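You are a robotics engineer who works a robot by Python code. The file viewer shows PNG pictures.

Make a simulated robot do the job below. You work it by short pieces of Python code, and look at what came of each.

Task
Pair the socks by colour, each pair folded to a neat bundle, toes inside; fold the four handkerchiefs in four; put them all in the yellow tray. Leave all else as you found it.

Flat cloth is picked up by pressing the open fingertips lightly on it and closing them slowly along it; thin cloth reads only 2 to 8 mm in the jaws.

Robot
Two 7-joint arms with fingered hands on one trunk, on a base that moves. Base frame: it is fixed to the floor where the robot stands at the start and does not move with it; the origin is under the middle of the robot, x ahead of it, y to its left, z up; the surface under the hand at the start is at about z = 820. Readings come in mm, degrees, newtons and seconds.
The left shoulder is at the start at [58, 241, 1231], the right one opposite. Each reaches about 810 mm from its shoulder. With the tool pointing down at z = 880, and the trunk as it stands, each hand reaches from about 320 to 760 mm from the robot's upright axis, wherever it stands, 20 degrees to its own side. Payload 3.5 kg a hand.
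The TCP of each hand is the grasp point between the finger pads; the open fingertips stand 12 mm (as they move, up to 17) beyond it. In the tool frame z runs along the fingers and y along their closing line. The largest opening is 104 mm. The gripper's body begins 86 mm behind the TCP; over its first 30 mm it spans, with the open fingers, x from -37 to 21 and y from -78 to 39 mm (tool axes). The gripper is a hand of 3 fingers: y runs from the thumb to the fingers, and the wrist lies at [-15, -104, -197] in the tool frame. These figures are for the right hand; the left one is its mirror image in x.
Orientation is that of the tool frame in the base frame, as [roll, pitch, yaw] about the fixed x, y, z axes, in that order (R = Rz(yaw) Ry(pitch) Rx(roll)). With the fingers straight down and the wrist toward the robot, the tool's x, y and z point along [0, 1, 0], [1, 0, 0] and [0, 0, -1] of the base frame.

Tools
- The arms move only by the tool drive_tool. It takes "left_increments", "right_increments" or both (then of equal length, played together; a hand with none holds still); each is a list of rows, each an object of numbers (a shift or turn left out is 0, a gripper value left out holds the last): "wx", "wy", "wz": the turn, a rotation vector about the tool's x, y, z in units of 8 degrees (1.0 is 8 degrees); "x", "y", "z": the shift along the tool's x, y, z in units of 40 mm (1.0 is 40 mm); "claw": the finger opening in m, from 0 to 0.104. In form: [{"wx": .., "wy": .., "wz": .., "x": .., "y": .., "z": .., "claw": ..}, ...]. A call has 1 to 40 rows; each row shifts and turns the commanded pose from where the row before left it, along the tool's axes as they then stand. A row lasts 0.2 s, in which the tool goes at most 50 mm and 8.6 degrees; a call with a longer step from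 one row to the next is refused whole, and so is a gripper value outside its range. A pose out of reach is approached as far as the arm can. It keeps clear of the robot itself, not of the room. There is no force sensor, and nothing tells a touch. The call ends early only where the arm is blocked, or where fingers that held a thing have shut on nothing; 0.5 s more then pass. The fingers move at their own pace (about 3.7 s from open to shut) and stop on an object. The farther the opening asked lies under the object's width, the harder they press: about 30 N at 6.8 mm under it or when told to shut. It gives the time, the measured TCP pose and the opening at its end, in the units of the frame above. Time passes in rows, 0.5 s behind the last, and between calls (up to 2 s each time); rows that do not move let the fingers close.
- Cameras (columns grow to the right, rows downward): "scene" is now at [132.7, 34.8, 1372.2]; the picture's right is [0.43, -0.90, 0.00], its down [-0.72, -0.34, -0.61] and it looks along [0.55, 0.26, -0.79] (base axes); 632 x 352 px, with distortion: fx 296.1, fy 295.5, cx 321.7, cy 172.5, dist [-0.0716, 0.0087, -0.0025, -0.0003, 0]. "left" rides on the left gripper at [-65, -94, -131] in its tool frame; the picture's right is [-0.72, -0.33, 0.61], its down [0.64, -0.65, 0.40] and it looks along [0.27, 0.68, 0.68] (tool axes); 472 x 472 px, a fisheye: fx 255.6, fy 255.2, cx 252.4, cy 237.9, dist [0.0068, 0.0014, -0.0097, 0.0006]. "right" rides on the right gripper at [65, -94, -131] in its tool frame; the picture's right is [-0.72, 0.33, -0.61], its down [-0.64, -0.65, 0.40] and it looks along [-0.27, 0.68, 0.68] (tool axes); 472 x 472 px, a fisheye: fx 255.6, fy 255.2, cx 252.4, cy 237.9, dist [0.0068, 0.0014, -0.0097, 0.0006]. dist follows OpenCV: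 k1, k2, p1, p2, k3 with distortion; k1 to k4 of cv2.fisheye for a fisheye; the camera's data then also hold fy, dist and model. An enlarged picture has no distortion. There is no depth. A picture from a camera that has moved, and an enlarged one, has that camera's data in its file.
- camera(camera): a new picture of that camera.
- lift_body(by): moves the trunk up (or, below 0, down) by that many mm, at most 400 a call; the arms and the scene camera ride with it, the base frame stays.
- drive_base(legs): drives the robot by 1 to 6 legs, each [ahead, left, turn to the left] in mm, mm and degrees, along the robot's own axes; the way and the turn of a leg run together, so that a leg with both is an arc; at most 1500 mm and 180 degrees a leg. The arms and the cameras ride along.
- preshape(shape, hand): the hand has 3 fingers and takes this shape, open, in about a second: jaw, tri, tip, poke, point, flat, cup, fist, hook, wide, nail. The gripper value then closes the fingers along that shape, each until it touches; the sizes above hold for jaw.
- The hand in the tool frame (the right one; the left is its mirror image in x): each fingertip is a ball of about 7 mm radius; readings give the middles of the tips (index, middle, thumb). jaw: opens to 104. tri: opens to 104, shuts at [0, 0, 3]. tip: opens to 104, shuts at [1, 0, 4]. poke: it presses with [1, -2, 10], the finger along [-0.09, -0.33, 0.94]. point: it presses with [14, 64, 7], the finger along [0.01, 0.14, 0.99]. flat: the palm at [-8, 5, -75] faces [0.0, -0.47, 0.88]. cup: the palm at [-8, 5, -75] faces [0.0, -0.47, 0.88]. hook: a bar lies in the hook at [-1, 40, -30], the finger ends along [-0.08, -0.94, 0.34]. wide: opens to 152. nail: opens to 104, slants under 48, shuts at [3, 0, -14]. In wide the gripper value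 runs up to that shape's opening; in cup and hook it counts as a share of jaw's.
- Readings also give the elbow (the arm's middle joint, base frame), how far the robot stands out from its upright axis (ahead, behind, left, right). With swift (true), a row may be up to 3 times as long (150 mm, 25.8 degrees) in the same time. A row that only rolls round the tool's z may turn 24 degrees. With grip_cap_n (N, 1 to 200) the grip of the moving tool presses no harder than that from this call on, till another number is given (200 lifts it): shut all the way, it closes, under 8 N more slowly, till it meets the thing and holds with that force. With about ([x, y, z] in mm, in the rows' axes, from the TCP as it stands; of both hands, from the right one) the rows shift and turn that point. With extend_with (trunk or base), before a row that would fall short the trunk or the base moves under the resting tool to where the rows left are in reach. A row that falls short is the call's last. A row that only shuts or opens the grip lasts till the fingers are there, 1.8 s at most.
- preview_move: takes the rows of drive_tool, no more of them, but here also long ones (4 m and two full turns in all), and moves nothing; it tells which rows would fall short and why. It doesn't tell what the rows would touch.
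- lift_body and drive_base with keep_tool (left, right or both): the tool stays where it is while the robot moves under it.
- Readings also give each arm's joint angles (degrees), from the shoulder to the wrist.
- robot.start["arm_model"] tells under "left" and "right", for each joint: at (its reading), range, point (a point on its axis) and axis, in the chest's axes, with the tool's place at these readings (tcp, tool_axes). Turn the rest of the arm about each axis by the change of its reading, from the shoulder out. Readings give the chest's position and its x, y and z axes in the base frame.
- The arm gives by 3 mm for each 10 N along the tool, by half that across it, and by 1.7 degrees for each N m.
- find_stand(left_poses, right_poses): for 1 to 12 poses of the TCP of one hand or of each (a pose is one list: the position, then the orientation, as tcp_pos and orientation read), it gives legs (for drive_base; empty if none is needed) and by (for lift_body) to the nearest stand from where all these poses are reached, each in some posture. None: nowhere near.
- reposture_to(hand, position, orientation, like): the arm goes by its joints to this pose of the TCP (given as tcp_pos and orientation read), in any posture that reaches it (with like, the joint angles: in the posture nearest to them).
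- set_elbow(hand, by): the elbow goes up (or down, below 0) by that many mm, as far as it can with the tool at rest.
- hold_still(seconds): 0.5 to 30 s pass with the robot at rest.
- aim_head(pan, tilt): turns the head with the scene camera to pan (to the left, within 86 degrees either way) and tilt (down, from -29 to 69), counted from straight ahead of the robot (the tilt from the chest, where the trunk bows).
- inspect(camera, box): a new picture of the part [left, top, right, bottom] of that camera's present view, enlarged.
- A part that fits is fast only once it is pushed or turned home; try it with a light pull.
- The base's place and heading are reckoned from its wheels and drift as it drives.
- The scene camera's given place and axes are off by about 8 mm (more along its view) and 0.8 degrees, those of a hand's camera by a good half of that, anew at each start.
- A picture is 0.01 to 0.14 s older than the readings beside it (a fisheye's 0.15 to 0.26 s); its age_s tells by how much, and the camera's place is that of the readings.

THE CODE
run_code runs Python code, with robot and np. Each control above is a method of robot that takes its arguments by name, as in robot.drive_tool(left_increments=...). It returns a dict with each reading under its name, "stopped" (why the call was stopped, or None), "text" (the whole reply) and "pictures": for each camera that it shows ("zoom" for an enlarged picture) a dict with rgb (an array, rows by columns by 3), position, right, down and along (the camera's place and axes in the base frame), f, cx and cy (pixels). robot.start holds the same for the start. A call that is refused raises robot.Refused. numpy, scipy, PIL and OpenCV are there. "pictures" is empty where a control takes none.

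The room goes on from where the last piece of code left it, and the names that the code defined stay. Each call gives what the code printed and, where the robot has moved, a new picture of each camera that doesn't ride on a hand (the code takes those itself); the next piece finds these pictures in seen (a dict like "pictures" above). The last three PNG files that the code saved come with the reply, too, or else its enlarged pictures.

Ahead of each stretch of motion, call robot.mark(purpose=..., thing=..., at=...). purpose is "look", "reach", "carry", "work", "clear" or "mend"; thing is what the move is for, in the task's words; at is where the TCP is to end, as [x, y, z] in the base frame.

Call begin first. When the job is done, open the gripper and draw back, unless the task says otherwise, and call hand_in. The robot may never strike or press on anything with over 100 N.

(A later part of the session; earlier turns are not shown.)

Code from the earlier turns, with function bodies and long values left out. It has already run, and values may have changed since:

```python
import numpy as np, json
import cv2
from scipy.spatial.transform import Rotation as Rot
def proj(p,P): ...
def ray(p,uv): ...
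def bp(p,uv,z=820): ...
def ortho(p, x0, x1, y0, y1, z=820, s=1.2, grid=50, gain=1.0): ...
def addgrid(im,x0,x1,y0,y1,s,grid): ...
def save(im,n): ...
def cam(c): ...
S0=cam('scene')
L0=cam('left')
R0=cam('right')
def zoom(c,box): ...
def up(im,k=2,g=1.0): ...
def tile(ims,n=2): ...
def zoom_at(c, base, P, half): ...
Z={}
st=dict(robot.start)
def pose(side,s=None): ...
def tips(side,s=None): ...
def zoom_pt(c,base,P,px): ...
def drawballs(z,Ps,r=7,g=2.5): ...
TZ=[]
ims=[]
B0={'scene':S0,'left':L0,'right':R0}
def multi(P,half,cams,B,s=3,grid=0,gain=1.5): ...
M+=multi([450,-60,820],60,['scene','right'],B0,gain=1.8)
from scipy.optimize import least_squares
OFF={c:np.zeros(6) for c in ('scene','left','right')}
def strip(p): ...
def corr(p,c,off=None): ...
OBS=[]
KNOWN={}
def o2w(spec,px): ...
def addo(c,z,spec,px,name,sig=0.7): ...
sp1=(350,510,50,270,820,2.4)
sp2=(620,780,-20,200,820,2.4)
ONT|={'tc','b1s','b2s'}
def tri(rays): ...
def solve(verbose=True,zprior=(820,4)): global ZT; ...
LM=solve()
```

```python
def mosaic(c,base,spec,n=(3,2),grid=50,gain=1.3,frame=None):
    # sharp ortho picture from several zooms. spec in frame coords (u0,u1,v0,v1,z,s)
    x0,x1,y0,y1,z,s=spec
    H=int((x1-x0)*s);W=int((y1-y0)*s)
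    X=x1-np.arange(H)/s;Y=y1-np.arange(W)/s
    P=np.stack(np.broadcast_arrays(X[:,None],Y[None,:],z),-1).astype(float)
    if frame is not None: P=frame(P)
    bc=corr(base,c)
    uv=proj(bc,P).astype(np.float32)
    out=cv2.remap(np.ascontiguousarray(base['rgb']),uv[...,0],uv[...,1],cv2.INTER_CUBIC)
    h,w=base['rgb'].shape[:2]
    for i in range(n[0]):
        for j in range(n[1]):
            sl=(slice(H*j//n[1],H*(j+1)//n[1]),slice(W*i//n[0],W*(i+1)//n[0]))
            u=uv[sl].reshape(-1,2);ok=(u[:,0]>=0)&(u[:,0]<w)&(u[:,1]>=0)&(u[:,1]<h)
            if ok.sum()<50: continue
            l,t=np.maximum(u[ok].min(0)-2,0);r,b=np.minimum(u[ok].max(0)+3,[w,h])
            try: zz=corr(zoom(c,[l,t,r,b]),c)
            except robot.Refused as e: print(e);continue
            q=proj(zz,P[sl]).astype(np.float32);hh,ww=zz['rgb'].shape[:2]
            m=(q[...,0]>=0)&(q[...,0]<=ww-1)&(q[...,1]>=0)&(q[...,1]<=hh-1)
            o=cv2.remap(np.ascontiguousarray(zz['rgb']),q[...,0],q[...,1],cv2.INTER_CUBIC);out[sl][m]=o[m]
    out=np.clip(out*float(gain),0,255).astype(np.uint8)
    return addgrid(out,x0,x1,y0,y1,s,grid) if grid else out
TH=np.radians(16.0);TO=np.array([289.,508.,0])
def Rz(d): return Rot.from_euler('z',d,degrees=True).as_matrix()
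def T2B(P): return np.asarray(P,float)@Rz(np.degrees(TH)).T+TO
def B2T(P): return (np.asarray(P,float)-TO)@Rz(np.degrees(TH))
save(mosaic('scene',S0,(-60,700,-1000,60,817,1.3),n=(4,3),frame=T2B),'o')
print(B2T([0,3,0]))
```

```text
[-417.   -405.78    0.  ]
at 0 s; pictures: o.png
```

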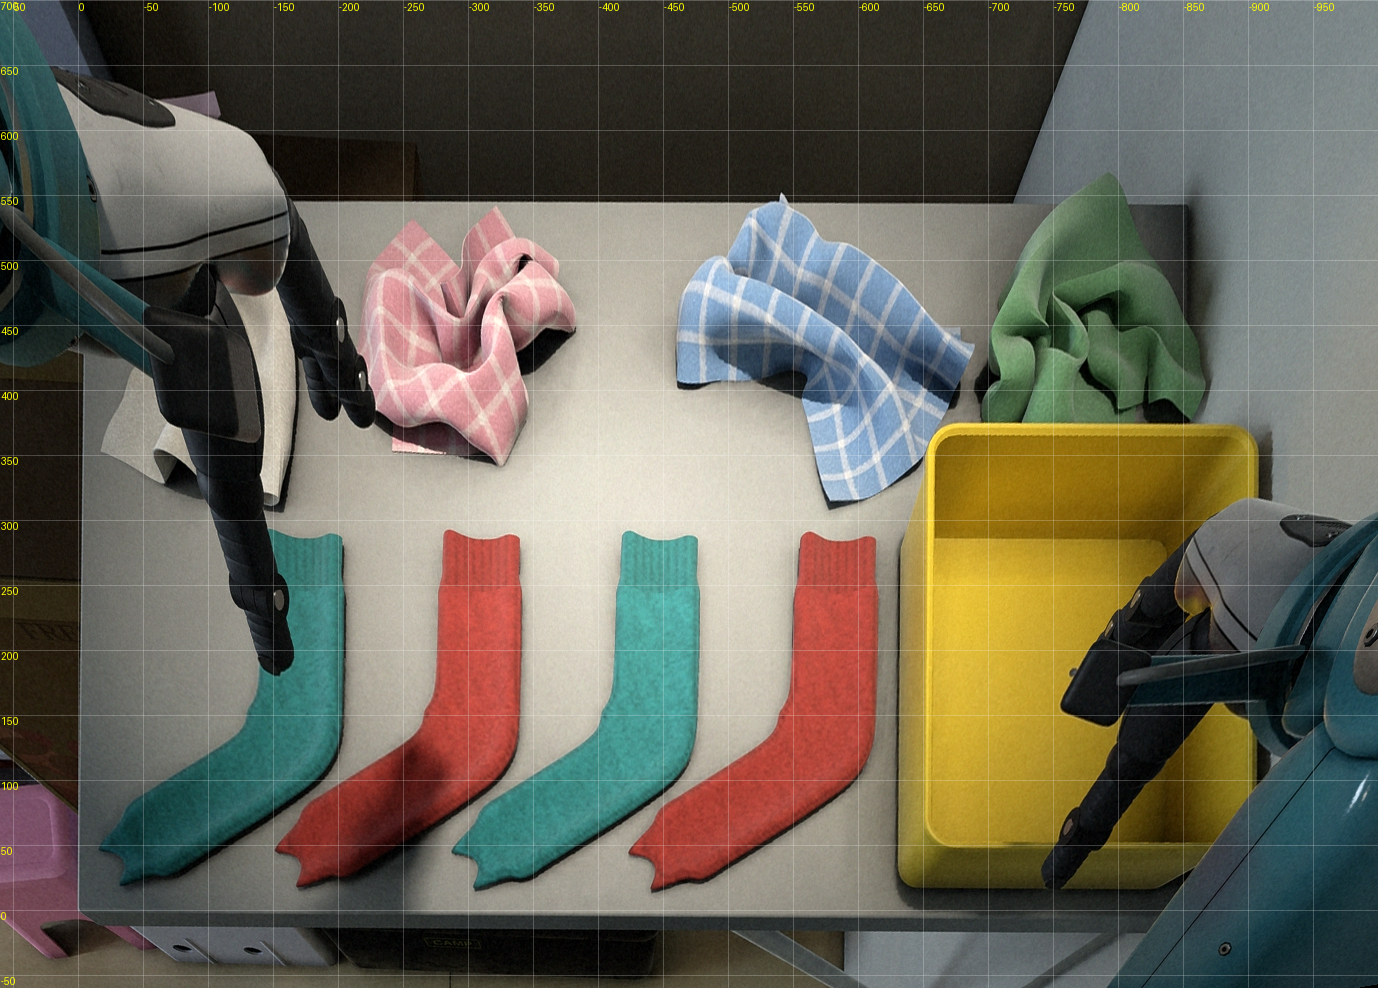

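```python
TH=np.radians(15.8);TO=np.array([289.,506.,0])
def Rt(yaw=0,tilt=0,roll=0):
    # tool orientation in table frame: yaw about z (0: fingers side away from robot), tilt>0 points fingers forward(+tool y), roll about tool y
    R0=np.array([[0,1,0],[1,0,0],[0,0,-1.]]).T
    return Rz(yaw)@R0@Rot.from_euler('x',-tilt,degrees=True).as_matrix()@Rot.from_euler('y',roll,degrees=True).as_matrix()
def pl(P,R):
    return list(np.round(T2B(P),1))+list(np.round(Rot.from_matrix(Rz(np.degrees(TH))@R).as_euler('xyz',degrees=True),2))
print(Rt(0,30)[:,2])
def fs(L=None,R=None):
    k={}
    if L:k['left_poses']=[[float(a) for a in pl(*x)] for x in L]
    if R:k['right_poses']=[[float(a) for a in pl(*x)] for x in R]
    r=robot.find_stand(**k);return r['text']
print(fs(R=[([420,-780,830],Rt())]))
print(fs(L=[([420,-100,830],Rt())]))
print(fs(L=[([50,-60,825],Rt(-30)),([50,-330,825],Rt(-30))],R=[([250,-170,825],Rt(60)),([250,-440,825],Rt(60))]))
AM=robot.start['arm_model']
def fk(side,q):
    m=AM[side];R=np.eye(3);t=np.zeros(3);pts=[]
    for a,p,ax,qq in zip(m['at'],m['point'],m['axis'],q):
        p=np.array(p);ax=np.array(ax)/np.linalg.norm(ax)
        pts.append(R@p+t)
        r=Rot.from_rotvec(ax*np.radians(qq-a)).as_matrix()
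        t=t+R@(p-r@p);R=R@r
    return R@np.array(m['tcp'])+t,R@np.array(m['tool_axes']).T,np.array(pts)
C=np.array(st['chest position']);CA=np.array(st['chest axes']).T
p,R,pts=fk('right',st['right_joint angles']);print(C+CA@p,CA@R,C+pts@CA.T)
r=robot.preview_move(right_increments=[{'y':5,'z':3}]);print(r['text'])
```

```text
[ 0.5   0.   -0.87]
legs: [[300.0, 0.0, 0.0]]
by: -100.0
legs: [[75.0, 75.0, 0.0]]
by: -200.0
legs: [[0.0, 150.0, 0.0], [0.0, 0.0, 30.0]]
by: -300.0
[ 457.48 -126.12  999.55] [[-0.  1. -0.]
 [ 1.  0. -0.]
 [-0. -0. -1.]] [[  58.29 -173.5  1231.07]
 [  58.29 -240.5  1231.07]
 [  92.57 -225.75 1148.62]
 [ 197.57 -183.44  968.14]
 [ 263.38 -164.25 1031.82]
 [ 353.2  -141.26 1196.82]
 [ 386.27 -141.27 1152.9 ]]
every row is in reach
right fingertips at the last pose, as now bent (base frame): [[716.0, -120.0, 877.0], [717.0, -137.0, 876.0], [599.0, -126.0, 878.0]]
at 0 s; pictures: scene
```

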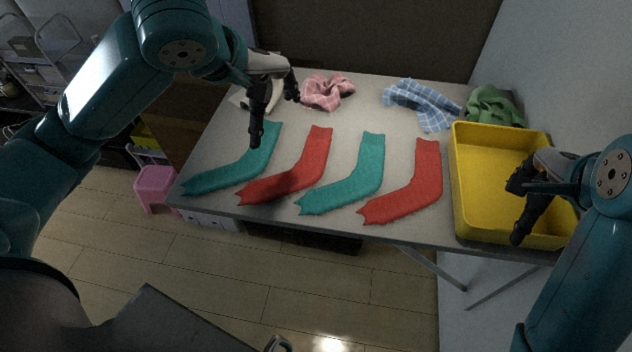

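```python
def ik(side,P,R,C,CA,q0=None,tries=4):
    # P,R in the frame in which C,CA are given
    Pc=CA.T@(np.asarray(P)-C);Rc=CA.T@R
    m=AM[side];lo,hi=np.array(m['range']).T
    ax=np.array(m['axis']);ax/=np.linalg.norm(ax,axis=1,keepdims=True);pt=np.array(m['point']);at=np.array(m['at'])
    def f(q):
        Rm=np.eye(3);t=np.zeros(3);Ps=[];As=[]
        rs=Rot.from_rotvec(ax*np.radians(q-at)[:,None]).as_matrix()
        for i in range(7):
            Ps.append(Rm@pt[i]+t);As.append(Rm@ax[i]);t=t+Rm@(pt[i]-rs[i]@pt[i]);Rm=Rm@rs[i]
        return Rm@np.array(m['tcp'])+t,Rm@np.array(m['tool_axes']).T,np.array(Ps),np.array(As)
    best=None;rng=np.random.default_rng(0)
    for k in range(tries):
        q=np.array(q0 if q0 is not None else at,float)
        if k: q=np.clip(q+rng.normal(0,25,7),lo+2,hi-2)
        for it in range(60):
            p,Rm,Ps,As=f(q);e=np.r_[Pc-p,Rot.from_matrix(Rc@Rm.T).as_rotvec()*200]
            if np.linalg.norm(e)<.5:break
            J=np.r_[np.cross(As,p-Ps).T,As.T*200]
            for _ in range(3):
                dq=np.degrees(J.T@np.linalg.solve(J@J.T+100*np.eye(6),e))
                bad=((q<=lo+2)&(dq<0))|((q>=hi-2)&(dq>0))
                if not bad.any():break
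                J[:,bad]=0
            dq*=min(1,15/max(1e-9,np.abs(dq).max()));q=np.clip(q+dq,lo+2,hi-2)
        err=np.linalg.norm(e)
        if best is None or err<best[0]: best=(err,q,C+CA@Ps[3])
        if err<1:break
    return best
for dz in (0,-80):
  for yaw in (0,60,-45):
    print('dz',dz,'yaw',yaw)
    for x in range(800,250,-50):
        print(x,''.join('#' if ik('right',[x,y,822],Rt(yaw),C+[0,0,dz],CA,tries=2)[0]<1 else '.' for y in range(300,-551,-50)))
```

```text
dz 0 yaw 0
800 ..................
750 ..................
700 .........####.....
650 ......##########..
600 .....############.
550 ....##############
500 ...###############
450 ...###############
400 ...###############
350 ...###############
300 ...###############
dz 0 yaw 60
800 ..................
750 ..................
700 ..................
650 ..................
600 .....#########....
550 ...############...
500 ..###############.
450 ..################
400 .#################
350 .#################
300 .#################
dz 0 yaw -45
800 ..................
750 ..................
700 ..................
650 .........########.
600 .......###########
550 ......############
500 .....#############
450 .....#############
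400 ....##############
350 .....#############
300 .....#############
dz -80 yaw 0
800 ..................
750 ..................
700 .......########...
650 .....############.
600 ....##############
550 ...###############
500 ...###############
450 ...###############
400 ...###############
350 ...######....#####
300 ...#####......####
dz -80 yaw 60
800 ..................
750 ..................
700 ..................
650 .......#####......
600 ....###########...
550 ...#############..
500 ..###############.
450 .#################
400 .#################
350 .#################
300 .########.########
dz -80 yaw -45
800 ..................
750 ..................
700 ..........#####...
650 .......###########
600 ......############
550 .....#############
500 .....#############
450 ....#.############
400 .......###########
350 .......###########
300 .......###.....###
at 0 s; pictures: none, as the robot has not moved
```

```python
def upd(r):
    global st
    for k,v in r.items():
        if k not in('pictures','text'): st[k]=v
    if r.get('stopped'): print('STOPPED',r['stopped'])
    return r
robot.mark(purpose='reach',thing='socks',at=[float(a) for a in T2B([187,-456,1000])])
r=upd(robot.drive_base(legs=[[133,94,15.7]]));print(r['text'])
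r=upd(robot.aim_head(pan=-5,tilt=58));print(r['text'])
```

```text
t: 1.7
left_tcp_pos: [457.0, 477.8, 1047.0]
left_orientation: [-179.9, 0.0, 105.6]
left_width: 103.6
left_shape: jaw
left_fingertips: [[-6.2, 57.7, 2.7], [11.1, 58.8, 3.7], [-0.3, -59.1, 2.1]]
left_joint angles: [41.3, 51.7, -21.5, 137.7, 47.9, -104.3, 49.2]
left_elbow: [178.0, 616.0, 1087.0]
right_tcp_pos: [594.7, 113.6, 999.6]
right_orientation: [180.0, 0.0, 105.7]
right_width: 103.6
right_shape: jaw
right_fingertips: [[6.0, 57.5, 2.7], [-11.0, 59.1, 3.8], [0.1, -58.6, 2.5]]
right_joint angles: [28.7, -9.4, -16.0, 126.5, -14.0, -114.3, 7.6]
right_elbow: [359.0, -12.0, 968.0]
trunk travel left (down, up): [-327.0, 427.0]
robot x, y, heading: [118.8, 114.1, 15.6]
stands out: [530.0, 240.0, 550.0, 300.0]
chest position: [157.1, 122.1, 1233.2]
chest axes: [[0.9574, 0.2683, -0.107], [-0.2699, 0.9629, -0.0004], [0.1029, 0.0293, 0.9943]]
head pan, tilt: [25.5, 52.4]
t: 3.1
left_tcp_pos: [457.1, 477.8, 1047.4]
left_orientation: [180.0, 0.0, 105.7]
left_width: 103.6
left_shape: jaw
left_fingertips: [[-6.2, 57.7, 2.7], [11.1, 58.8, 3.7], [-0.3, -59.1, 2.1]]
left_joint angles: [41.4, 51.7, -21.5, 137.7, 47.9, -104.3, 49.2]
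left_elbow: [179.0, 617.0, 1087.0]
right_tcp_pos: [594.9, 113.7, 999.9]
right_orientation: [180.0, 0.0, 105.7]
right_width: 103.6
right_shape: jaw
right_fingertips: [[6.0, 57.5, 2.7], [-11.0, 59.1, 3.8], [0.1, -58.6, 2.5]]
right_joint angles: [28.7, -9.4, -16.0, 126.5, -14.0, -114.3, 7.6]
right_elbow: [360.0, -12.0, 968.0]
trunk travel left (down, up): [-327.0, 427.0]
robot x, y, heading: [119.2, 114.5, 15.6]
stands out: [530.0, 240.0, 550.0, 300.0]
chest position: [157.1, 121.9, 1233.2]
chest axes: [[0.9573, 0.2687, -0.1065], [-0.2702, 0.9628, 0.0], [0.1026, 0.0288, 0.9943]]
head pan, tilt: [-5.0, 57.9]
at 3 s; pictures: scene
```

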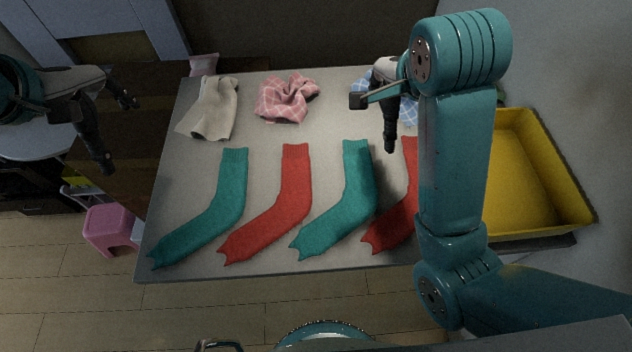

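```python
S1=cam('scene');L1=cam('left');R1=cam('right');B1={'scene':S1,'left':L1,'right':R1}
save(mosaic('scene',S1,(-60,600,-900,60,817,1.4),n=(4,3),frame=T2B),'o')
save(np.vstack([mosaic('left',L1,(-20,560,-700,30,817,1.3),n=(3,2),frame=T2B),mosaic('right',R1,(-20,560,-700,30,817,1.3),n=(3,2),frame=T2B)]),'ho')
save(up(np.hstack([L1['rgb'],R1['rgb']]),1.5,1.3),'h')
```

```text
at 3 s; pictures: o.png, ho.png, h.png
```

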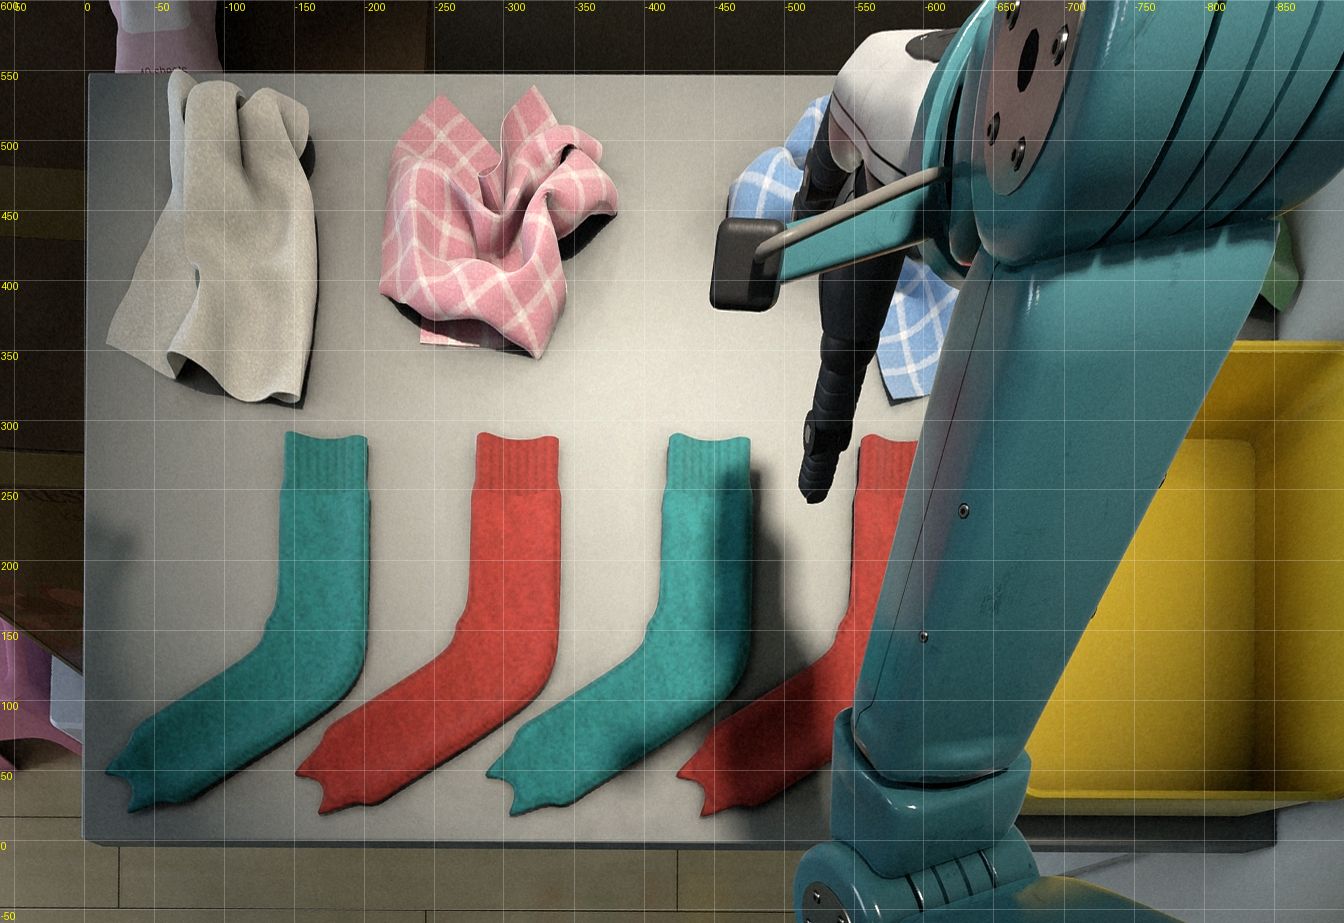

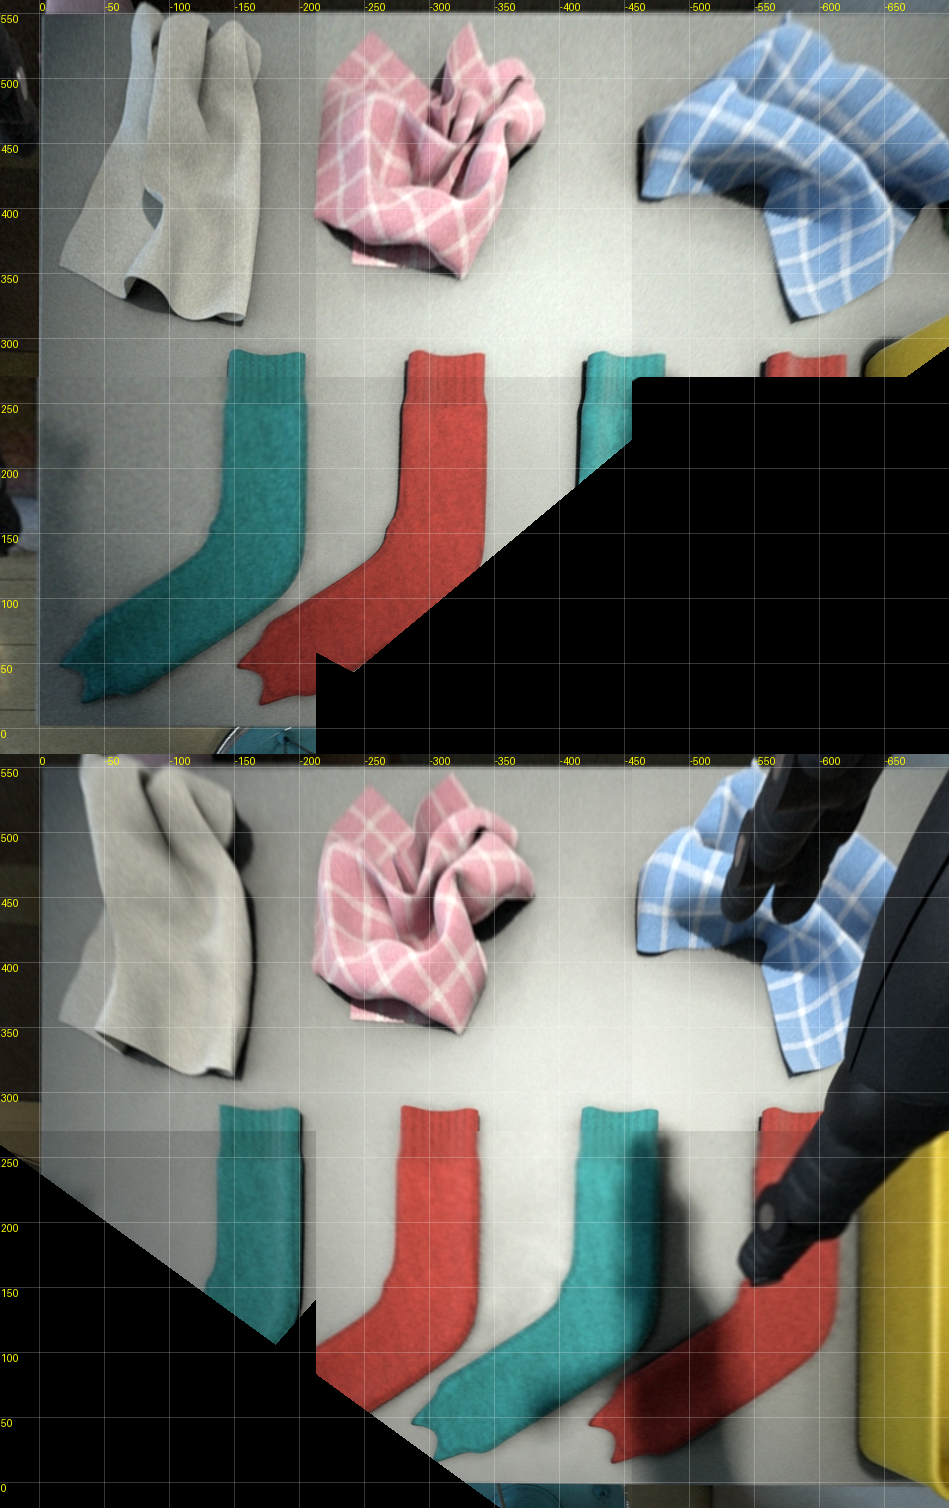

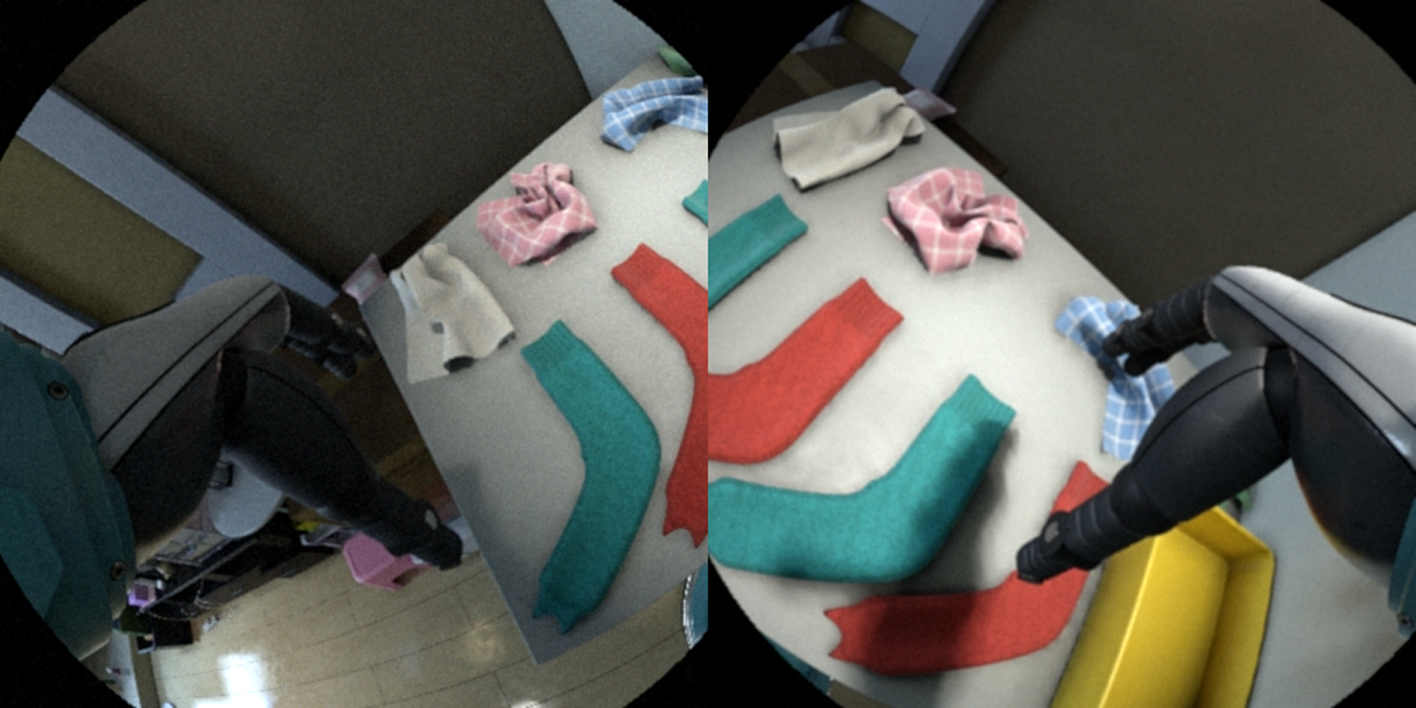

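```python
from scipy.interpolate import CubicHermiteSpline,PchipInterpolator
RT=lambda: Rz(np.degrees(TH))
def state_of(side):
    p,R=pose(side);R0=Rt();Rl=RT().T@R
    # R=Rz(yaw) R0 Rx(-tilt) Ry(roll)
    e=Rot.from_matrix(R0.T@Rl).as_euler('ZXY',degrees=True)
    return np.r_[B2T(p),-e[0],-e[1],e[2],st[side+'_width']]
CMD={s:state_of(s) for s in('left','right')}
print(CMD)
def K(u=None,v=None,z=None,yaw=None,tilt=None,roll=None,w=None): return [u,v,z,yaw,tilt,roll,w]
def plan(L=None,R=None,v=32,wr=6.5,T=None,ease=(True,True)):
    ks={}
    for side,k in(('left',L),('right',R)):
        if k is None: continue
        a=[CMD[side].copy()]
        for q in k:
            q=list(q)+[None]*(7-len(q));a.append(np.array([a[-1][i] if q[i] is None else q[i] for i in range(7)],float))
        ks[side]=np.array(a)
    n=len(next(iter(ks.values())))-1
    vs=np.broadcast_to(v,n)
    if T is None:
        d=np.zeros(n)
        for a in ks.values():
            for i in range(n):
                ang=np.degrees(Rot.from_matrix(Rt(*a[i,3:6]).T@Rt(*a[i+1,3:6])).magnitude())
                d[i]=max(d[i],np.linalg.norm(a[i+1,:3]-a[i,:3])/vs[i],ang/wr,0.5)
        if ease[0]: d[0]+=.7
        if ease[1]: d[-1]+=.7
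    else: d=np.array(T,float)
    N=int(np.ceil(d.sum()-1e-6))
    while True:
        t=np.r_[0,np.cumsum(d)];t=t*N/t[-1];out={};ok=True
        for side,a in ks.items():
            dv=PchipInterpolator(t,a[:,:6]).derivative()(t) if n>1 else np.tile((a[1,:6]-a[0,:6])/t[-1],(2,1))
            if ease[0]: dv[0]=.3*(a[1,:6]-a[0,:6])/(t[1]-t[0])
            if ease[1]: dv[-1]=.3*(a[-1,:6]-a[-2,:6])/(t[-1]-t[-2])
            S=CubicHermiteSpline(t,a[:,:6],dv)(np.arange(N+1));rows=[]
            for i in range(N):
                Ra=Rt(*S[i,3:]);Rb=Rt(*S[i+1,3:]);dp=Ra.T@(S[i+1,:3]-S[i,:3]);w=np.degrees(Rot.from_matrix(Ra.T@Rb).as_rotvec())
                if np.linalg.norm(dp)>48.5 or np.linalg.norm(w)>8.4: ok=False
                seg=min(n,int(np.searchsorted(t,i+.5)))
                row=dict(x=dp[0]/40,y=dp[1]/40,z=dp[2]/40,wx=w[0]/8,wy=w[1]/8,wz=w[2]/8)
                if abs(a[seg,6]-a[0,6])>1e-6 or np.any(np.abs(a[:seg,6]-a[0,6])>1e-6): row['claw']=min(.104,max(0,a[seg,6]/1000))
                rows.append({k:float(round(x,5)) for k,x in row.items()})
            out[side]=(rows,S,a[-1])
        if ok: return out
        N+=1
def prev(L=None,R=None,**k):
    p=plan(L,R,**k);r=robot.preview_move(**{s+'_increments':x[0] for s,x in p.items()});print(len(next(iter(p.values()))[0]),'rows',r['text']);return r
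def report(sides=('left','right')):
    for s in sides:
        m=state_of(s);print(s,'cmd',CMD[s].round(1),'meas',m.round(1),'tipz',tips(s)[:,2].round(1),'elbow',B2T(st[s+'_elbow']).round(0))
TIPLOG=[]
def move(L=None,R=None,cap=None,extend=None,quiet=False,**k):
    p=plan(L,R,**k);N=len(next(iter(p.values()))[0])
    for i in range(0,N,40):
        kw={s+'_increments':x[0][i:i+40] for s,x in p.items()}
        if cap: kw['grip_cap_n']=cap
        if extend: kw['extend_with']=extend
        r=upd(robot.drive_tool(**kw))
        if r.get('stopped'):
            print(r['text'])
            for s in p: CMD[s][:6]=state_of(s)[:6]
            raise RuntimeError('stopped')
    for s,x in p.items():
        CMD[s]=x[2].copy();TIPLOG.append((s,st[s+'_shape'],st[s+'_width'],st[s+'_fingertips']))
    if not quiet: print('t',st['t'],'rows',N);report(p.keys())
    for s in p:
        if np.linalg.norm(state_of(s)[:3]-CMD[s][:3])>12: print(r['text']);raise RuntimeError('off target')
    return r
def mark(purpose,thing,P): robot.mark(purpose=purpose,thing=thing,at=[float(round(a,1)) for a in T2B(P[:3])])
spec=(0,320,-640,0,823,2.0)
im=mosaic('scene',S1,spec,n=(4,2),frame=T2B,grid=0)
hsv=cv2.cvtColor(im,cv2.COLOR_RGB2HSV)
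mt=((hsv[...,0]>75)&(hsv[...,0]<100)&(hsv[...,1]>90)).astype(np.uint8);mr=(((hsv[...,0]<10)|(hsv[...,0]>170))&(hsv[...,1]>120)).astype(np.uint8)
SO=[]
for m in(mt,mr):
    m=cv2.morphologyEx(m,cv2.MORPH_OPEN,np.ones((3,3)))
    for c in cv2.findContours(m,cv2.RETR_EXTERNAL,cv2.CHAIN_APPROX_NONE)[0]:
        if cv2.contourArea(c)>20000:
            c=c[:,0];P=np.c_[320-c[:,1]/2,-c[:,0]/2];SO.append(P)
            leg=P[(P[:,0]>200)&(P[:,0]<240)];n=np.array([.838,.546]);e=np.array([-.546,.838])
            s=P@e;f=P[(s>s.max()-80)&(s<s.max()-50)]@n
            print('leg v',leg[:,1].min(),leg[:,1].max(),'cuff u',P[:,0].max(),'toe s',s.max().round(1),'foot n',f.min().round(1),f.max().round(1),'toe',(e*s.max()+n*(f.min()+f.max())/2).round(1))
prev(L=[K(233,-172,900,-90,0,0,38),K(z=830),K(z=900),K(v=-445),K(z=840)],R=[K(63,-70,900,33,0,0,38),K(z=830),K(z=900),K(v=-343),K(z=840)]);
```

```text
{'left': array([ 154.07,  -72.9 , 1047.4 ,   -0.1 ,   -0.  ,    0.  ,  103.6 ]), 'right': array([ 187.53, -460.77,  999.9 ,   -0.1 ,   -0.  ,    0.  ,  103.6 ])}
leg v -476.0 -411.5 cuff u 285.5 toe s -264.5 foot n -169.1 -104.7 toe [  29.7 -296.4]
leg v -205.0 -141.5 cuff u 287.0 toe s -39.0 foot n -20.1 44.2 toe [ 31.4 -26.1]
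leg v -639.5 -611.0 cuff u 298.0 toe s -446.2 foot n -342.2 -204.2 toe [  14.7 -523.1]
leg v -582.0 -546.0 cuff u 285.0 toe s -377.0 foot n -243.8 -179.0 toe [  28.7 -431.4]
leg v -340.0 -276.5 cuff u 286.5 toe s -151.6 foot n -94.8 -30.3 toe [  30.4 -161.2]
32 rows right hand would fall short: row 14, 15 (row 14: joint 2 at its end (1 is at the shoulder); short by 4.0 mm and 0.0 degrees; another posture of the arm reaches the last pose; with extend_with the robot looks for a place from which the rows are in reach)
left fingertips at the last pose, as now bent (base frame): [[644.0, 83.0, 837.0], [660.0, 87.0, 836.0], [618.0, 197.0, 838.0]]
right fingertips at the last pose, as now bent (base frame): [[476.0, 240.0, 837.0], [490.0, 230.0, 836.0], [404.0, 148.0, 838.0]]
at 3 s; pictures: scene, 095_zoom.png, 096_zoom.png, 097_zoom.png
```

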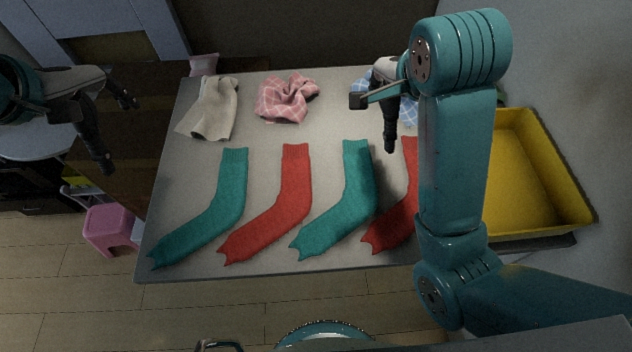

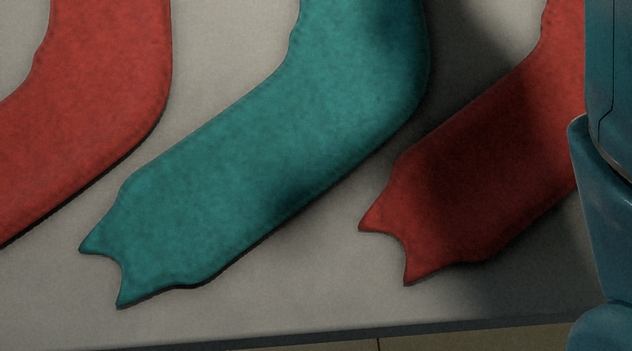

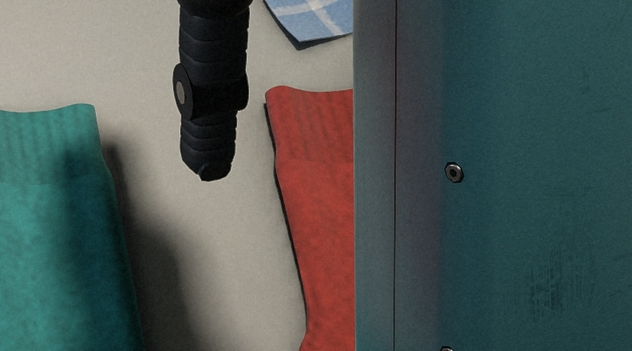

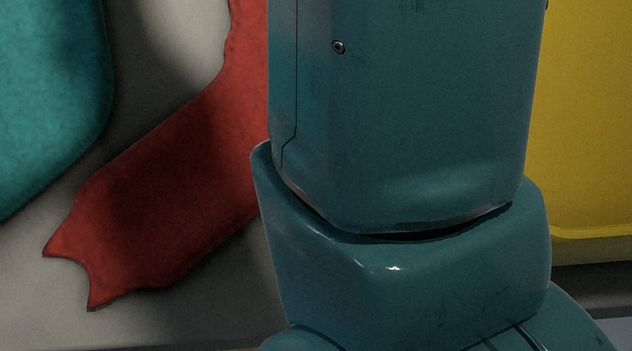

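```python
def prev(L=None,R=None,**k):
    p=plan(L,R,**k);r=robot.preview_move(**{s+'_increments':x[0] for s,x in p.items()});t=r['text'].split('\n');print(len(next(iter(p.values()))[0]),'rows',[x for x in t if 'fingertips' not in x]);return r
e=np.array([-.546,.838]);n=np.array([.838,.546])
f1=np.array([31.4,-26.1])-e*65;print(f1)
for yaw in (33,45):
  prev(L=[K(228,-173,900,-90,0,0,38),K(z=830),K(z=900),K(v=-444),K(z=840)],R=[K(*f1,900,yaw,0,0,38),K(z=830),K(z=900),K(v=f1[1]-270),K(z=840)])
for yl,yr in ((33,60),(20,50),(33,75)):
  prev(R=[K(222,-173,900,yr,0,0,38),K(z=830),K(z=900),K(v=-444),K(z=840)],L=[K(*f1,900,yl,0,0,38),K(z=830),K(z=900),K(v=f1[1]-270),K(z=840)])
```

```text
[ 66.89 -80.57]
32 rows ["right hand would fall short: row 18 (row 18: the arm would meet the robot's body; short by 9.0 mm and 0.0 degrees; another posture of the arm reaches the last pose; with extend_with the robot looks for a place from which the rows are in reach)"]
32 rows ['every row is in reach']
26 rows ['left hand would fall short: row 4, 5, 6, 7, 8, 9, 17, 18, 19, 20 (row 4: joint 4 at its end (1 is at the shoulder); short by 9.0 mm and 2.0 degrees; another posture of the arm reaches the last pose; with extend_with the robot looks for a place from which the rows are in reach)']
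26 rows ['left hand would fall short: row 4, 5, 6, 7, 8, 9, 17 (row 4: joint 4 at its end (1 is at the shoulder); short by 9.0 mm and 1.0 degrees; another posture of the arm reaches the last pose; with extend_with the robot looks for a place from which the rows are in reach)']
29 rows ['left hand would fall short: row 5, 6, 7, 8, 9, 10, 19, 20, 26, 27, 28, 29 (row 5: joint 4 at its end (1 is at the shoulder); short by 11.0 mm and 3.0 degrees; another posture of the arm reaches the last pose; with extend_with the robot looks for a place from which the rows are in reach)']
at 3 s; pictures: scene
```

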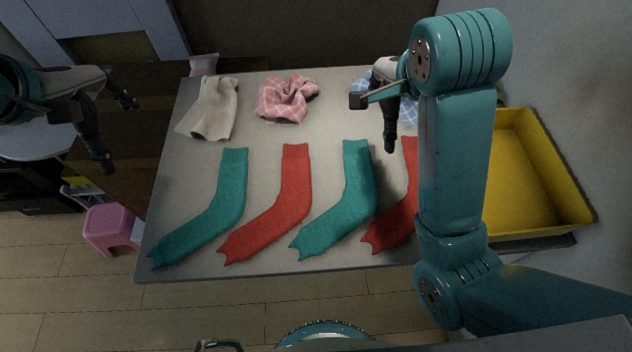

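```python
mark('reach','teal sock',[228,-173,830])
move(L=[K(228,-173,868,-90,0,0,38)],R=[K(110,-250,930,28,0,0,38)][:0]+[K(*f1,868,45,0,0,38)],v=34);
print(st['left_fingertips'],st['right_fingertips'])
S2=cam('scene');L2=cam('left');R2=cam('right');B2={'scene':S2,'left':L2,'right':R2}
save(up(np.hstack([L2['rgb'],R2['rgb']]),1.5,1.3),'h')
save(np.hstack([mosaic(c,B2[c],(-20,420,-400,30,817,1.4),n=(2,2),frame=T2B) for c in('left','right')]),'ho')
```

```text
t 6.7 rows 16
left cmd [ 228. -173.  868.  -90.    0.    0.   38.] meas [ 227.8 -173.4  868.1  -89.9    0.3   -0.2   38. ] tipz [863.9 864.2 865.4] elbow [ -12.   44. 1048.]
right cmd [ 66.9 -80.6 868.   45.    0.    0.   38. ] meas [ 66.9 -80.5 868.1  44.9   0.2   0.1  36.6] tipz [863.7 865.  864.7] elbow [   1. -445. 1058.]
[[-6.7, 26.7, 4.4], [10.8, 25.1, 4.0], [-0.1, -26.8, 2.6]] [[6.3, 26.2, 4.5], [-11.3, 26.5, 3.2], [0.6, -26.4, 3.3]]
at 7 s; pictures: scene, h.png, ho.png
```

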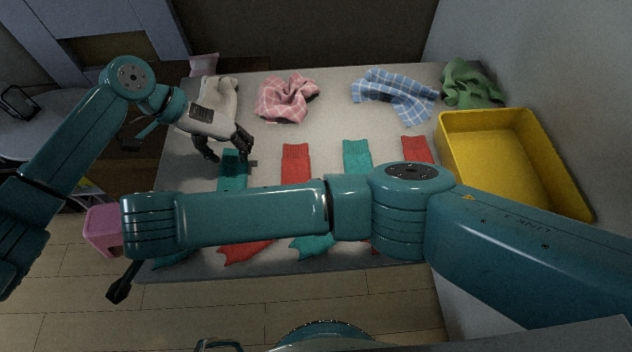

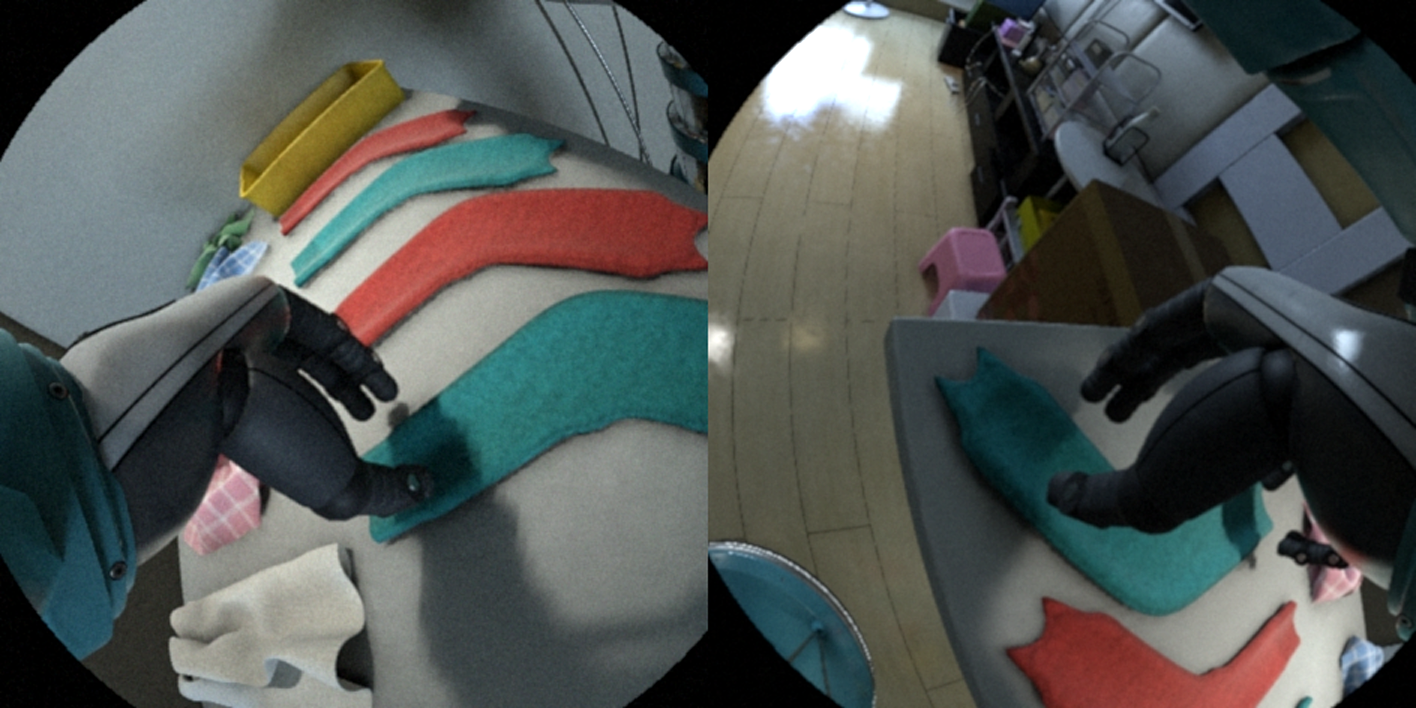

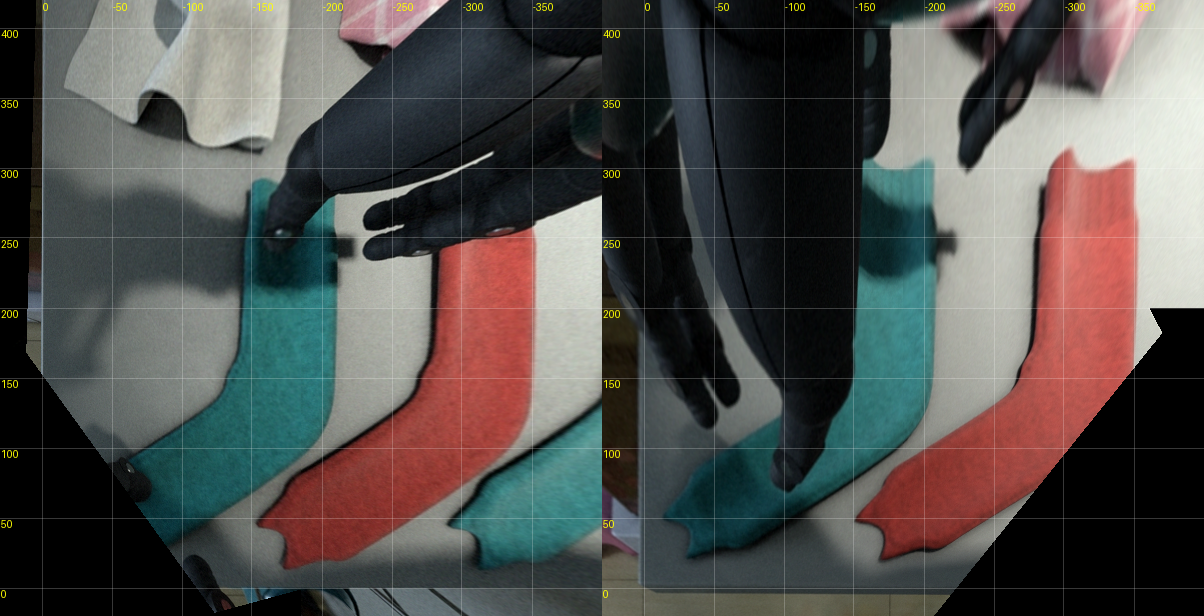

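```python
def addm(c,base,spec,px,name,sig=1.0):
    P=T2B(o2w(spec,px));uv=proj(corr(base,c),P[None])[0];OBS.append((c,strip(base),uv,name,sig))
sp=(-60,600,-900,60,817,1.4)
for n_,px in dict(wc=(106,343),pk=(420,344),t1a=(105,772),t1b=(129,812),r1a=(295,773),r1b=(320,814),t2a=(486,774),t2b=(511,816),r2a=(676,775),r2b=(702,816),tc=(83,838),b2s=(891,405)).items(): addm('scene',S1,sp,px,n_+'1')
sp=(-20,560,-700,30,817,1.3)
for n_,px in dict(wc=(60,265),pk=(352,264),t1a=(59,666),t1b=(82,702),r1a=(237,666),r1b=(260,704),b2s=(792,322),b1s=(643,200),tc=(37,726)).items(): addm('left',L1,sp,px,n_+'1')
for n_,px in dict(wc=(59,265),pk=(350,265),t2a=(412,668),t2b=(436,707),r2a=(589,669),r2b=(612,709),b2s=(789,322),b1s=(637,201)).items(): addm('right',R1,sp,px,n_+'1')
sp=(-20,420,-400,30,817,1.4)
for n_,px in dict(wc=(64,88),r1a=(257,524),r1b=(284,568),t2a=(447,523)).items(): addm('left',L2,sp,px,n_+'1')
for n_,px in dict(t1a=(61,517),t1b=(86,556),r1a=(253,519),r1b=(280,560),tc=(39,587)).items(): addm('right',R2,sp,px,n_+'1')
ONT|={'tc1','b1s1','b2s1'}
# fingertip pictures at this opening
ims=[];TZ2=[]
for c in('left','right'):
    T=tips(c);z=zoom_pt(c,B2[c],T.mean(0),55);TZ2.append((c,z,T));ims.append(drawballs(corr(z,c),T,g=2.2))
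z=zoom_pt('scene',S2,tips('left').mean(0),29);ims.append(drawballs(corr(z,'scene'),tips('left'),g=2))
z=zoom_pt('left',L2,T2B([150,-300,820]),60);ims.append(up(z['rgb'],1,1.4))
save(tile(ims,2),'t1')
LM=solve()
for n_,p in LM.items():
    if n_.endswith('1'): print(n_,B2T(p).round(1))
```

```text
{'scene': array([-0.22, -2.28,  6.78, -0.3 , -0.7 ,  0.15]), 'left': array([ 0.68, -0.59, -5.07,  0.24, -0.57, -0.08]), 'right': array([-4.43, -1.55,  6.9 , -0.12, -0.35,  0.28])} ZT 817.8 +- 1.7
rms 0.4863249213134735 [('left', 'b1s1', np.float64(1.4)), ('left', 'left2_0', np.float64(1.3)), ('right', 'right2_0', np.float64(1.1)), ('right', 'b1s1', np.float64(1.1)), ('right', 'tc1', np.float64(0.9)), ('scene', 'right2_0', np.float64(0.9))]
b1 [ 408.6 -457.5  818.4]
b1s1 [ 403.6 -460.6  818.1]
b2s1 [ 310.5 -576.   817.8]
pk1 [ 354.6 -239.6  819.1]
r1a1 [  47.4 -151.   819.8]
r1b1 [  18.  -169.   821.2]
r2a1 [  45.2 -421.9  820.7]
r2b1 [  15.4 -439.4  823.2]
t1a1 [ 47.5 -16.3 822.2]
t1b1 [ 19.9 -33.6 822. ]
t2a1 [  46.5 -286.7  818.7]
t2b1 [  16.3 -304.9  820.1]
tc1 [  1.1   1.9 817.8]
wc1 [355.6 -15.3 818.9]
at 7 s; pictures: t1.png
```

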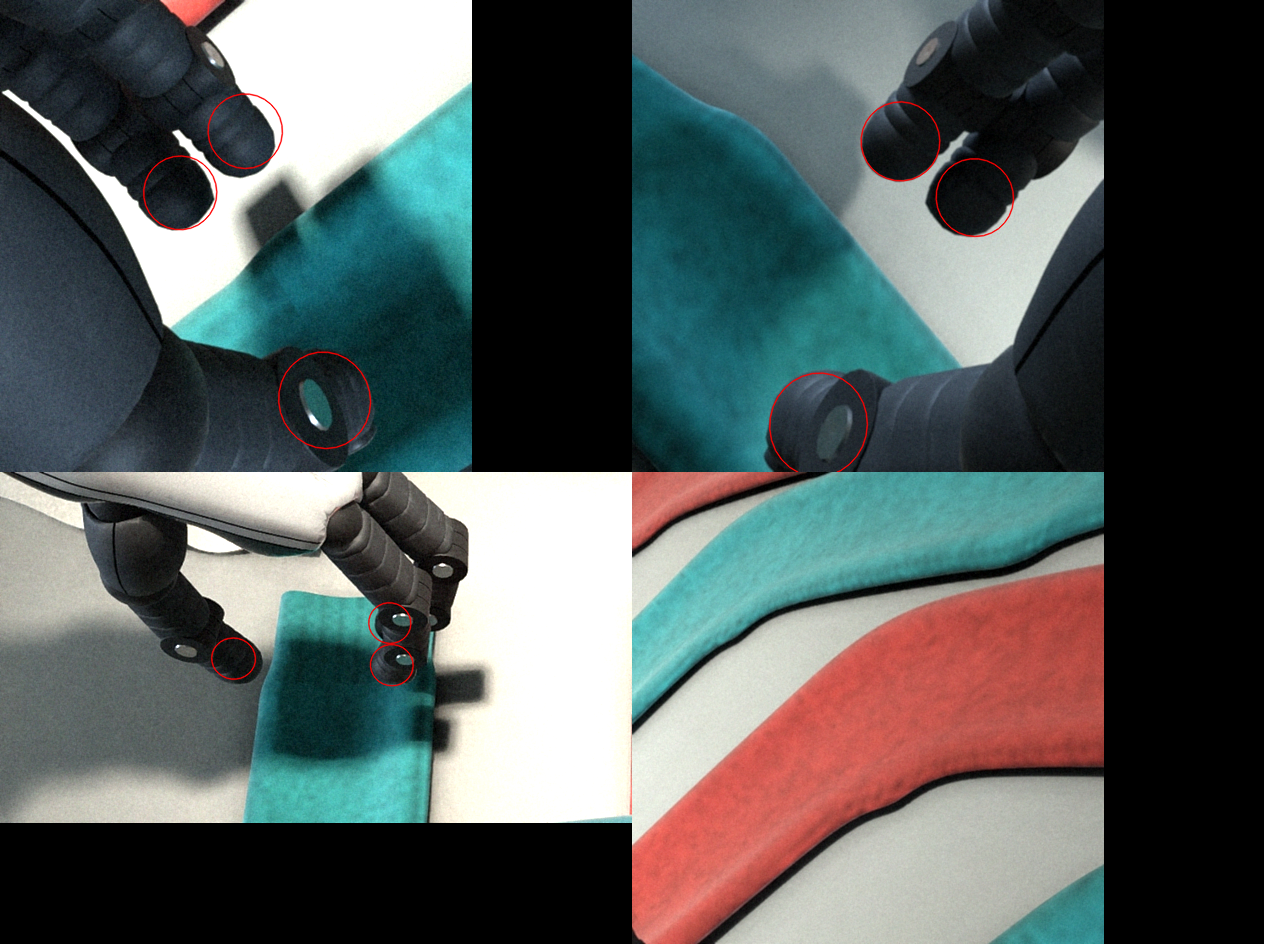

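```python
move(L=[K(z=829.5)],R=[K(z=829.5)],v=11);
print(st['left_fingertips'],st['right_fingertips'])
def grip(L=None,R=None,n=1,cap=None,quiet=False):
    kw={}
    for s,w in(('left',L),('right',R)):
        if w is not None: kw[s+'_increments']=[{'claw':w/1000}]*n;CMD[s][6]=w
    if cap: kw['grip_cap_n']=cap
    r=upd(robot.drive_tool(**kw))
    if not quiet:
        print('t',st['t']);report([k.split('_')[0] for k in kw if k.endswith('increments')])
    return r
def handviews(sides=('left','right'),px=70,g=1.8,extra=[]):
    ims=[];full=[]
    for c in sides:
        b=cam(c);full.append(up(b['rgb'],1,1.3));z=zoom_pt(c,b,pose(c)[0],px);ims.append(up(z['rgb'],1,g))
    return full+ims
a=handviews()
grip(0,0);print(st['left_fingertips'],st['right_fingertips'])
b=handviews()
save(tile(a[2:]+b[2:],2),'h')
```

```text
t 8.2 rows 5
left cmd [ 228.  -173.   829.5  -90.     0.     0.    38. ] meas [ 228.1 -173.8  832.6  -89.8    0.4    0.    38.8] tipz [829.1 830.1 829.8] elbow [ -16.   35. 1038.]
right cmd [ 66.9 -80.6 829.5  45.    0.    0.   38. ] meas [ 66.7 -79.8 833.   45.    0.4   0.1  37.2] tipz [828.7 830.  830. ] elbow [ -11. -444. 1046.]
[[-5.3, 24.5, 3.7], [10.6, 26.3, 2.7], [-0.1, -26.8, 2.6]] [[6.3, 26.2, 4.5], [-11.3, 26.5, 3.2], [-1.9, -26.2, 2.8]]
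t 11.3
left cmd [ 228.  -173.   829.5  -90.     0.     0.     0. ] meas [ 228.7 -173.3  833.1  -89.7    0.4   -0.     0. ] tipz [828.3 831.1 830.3] elbow [ -16.   36. 1038.]
right cmd [ 66.9 -80.6 829.5  45.    0.    0.    0. ] meas [ 66.4 -79.5 833.4  45.1   0.3   0.1   0. ] tipz [828.7 828.9 829.4] elbow [ -11. -444. 1046.]
[[-5.8, 5.1, 4.8], [12.5, -0.3, 2.0], [-0.2, -8.2, 2.7]] [[7.0, 2.2, 4.7], [-9.8, 2.0, 4.5], [0.0, -9.0, 4.0]]
at 12 s; pictures: scene, h.png
```

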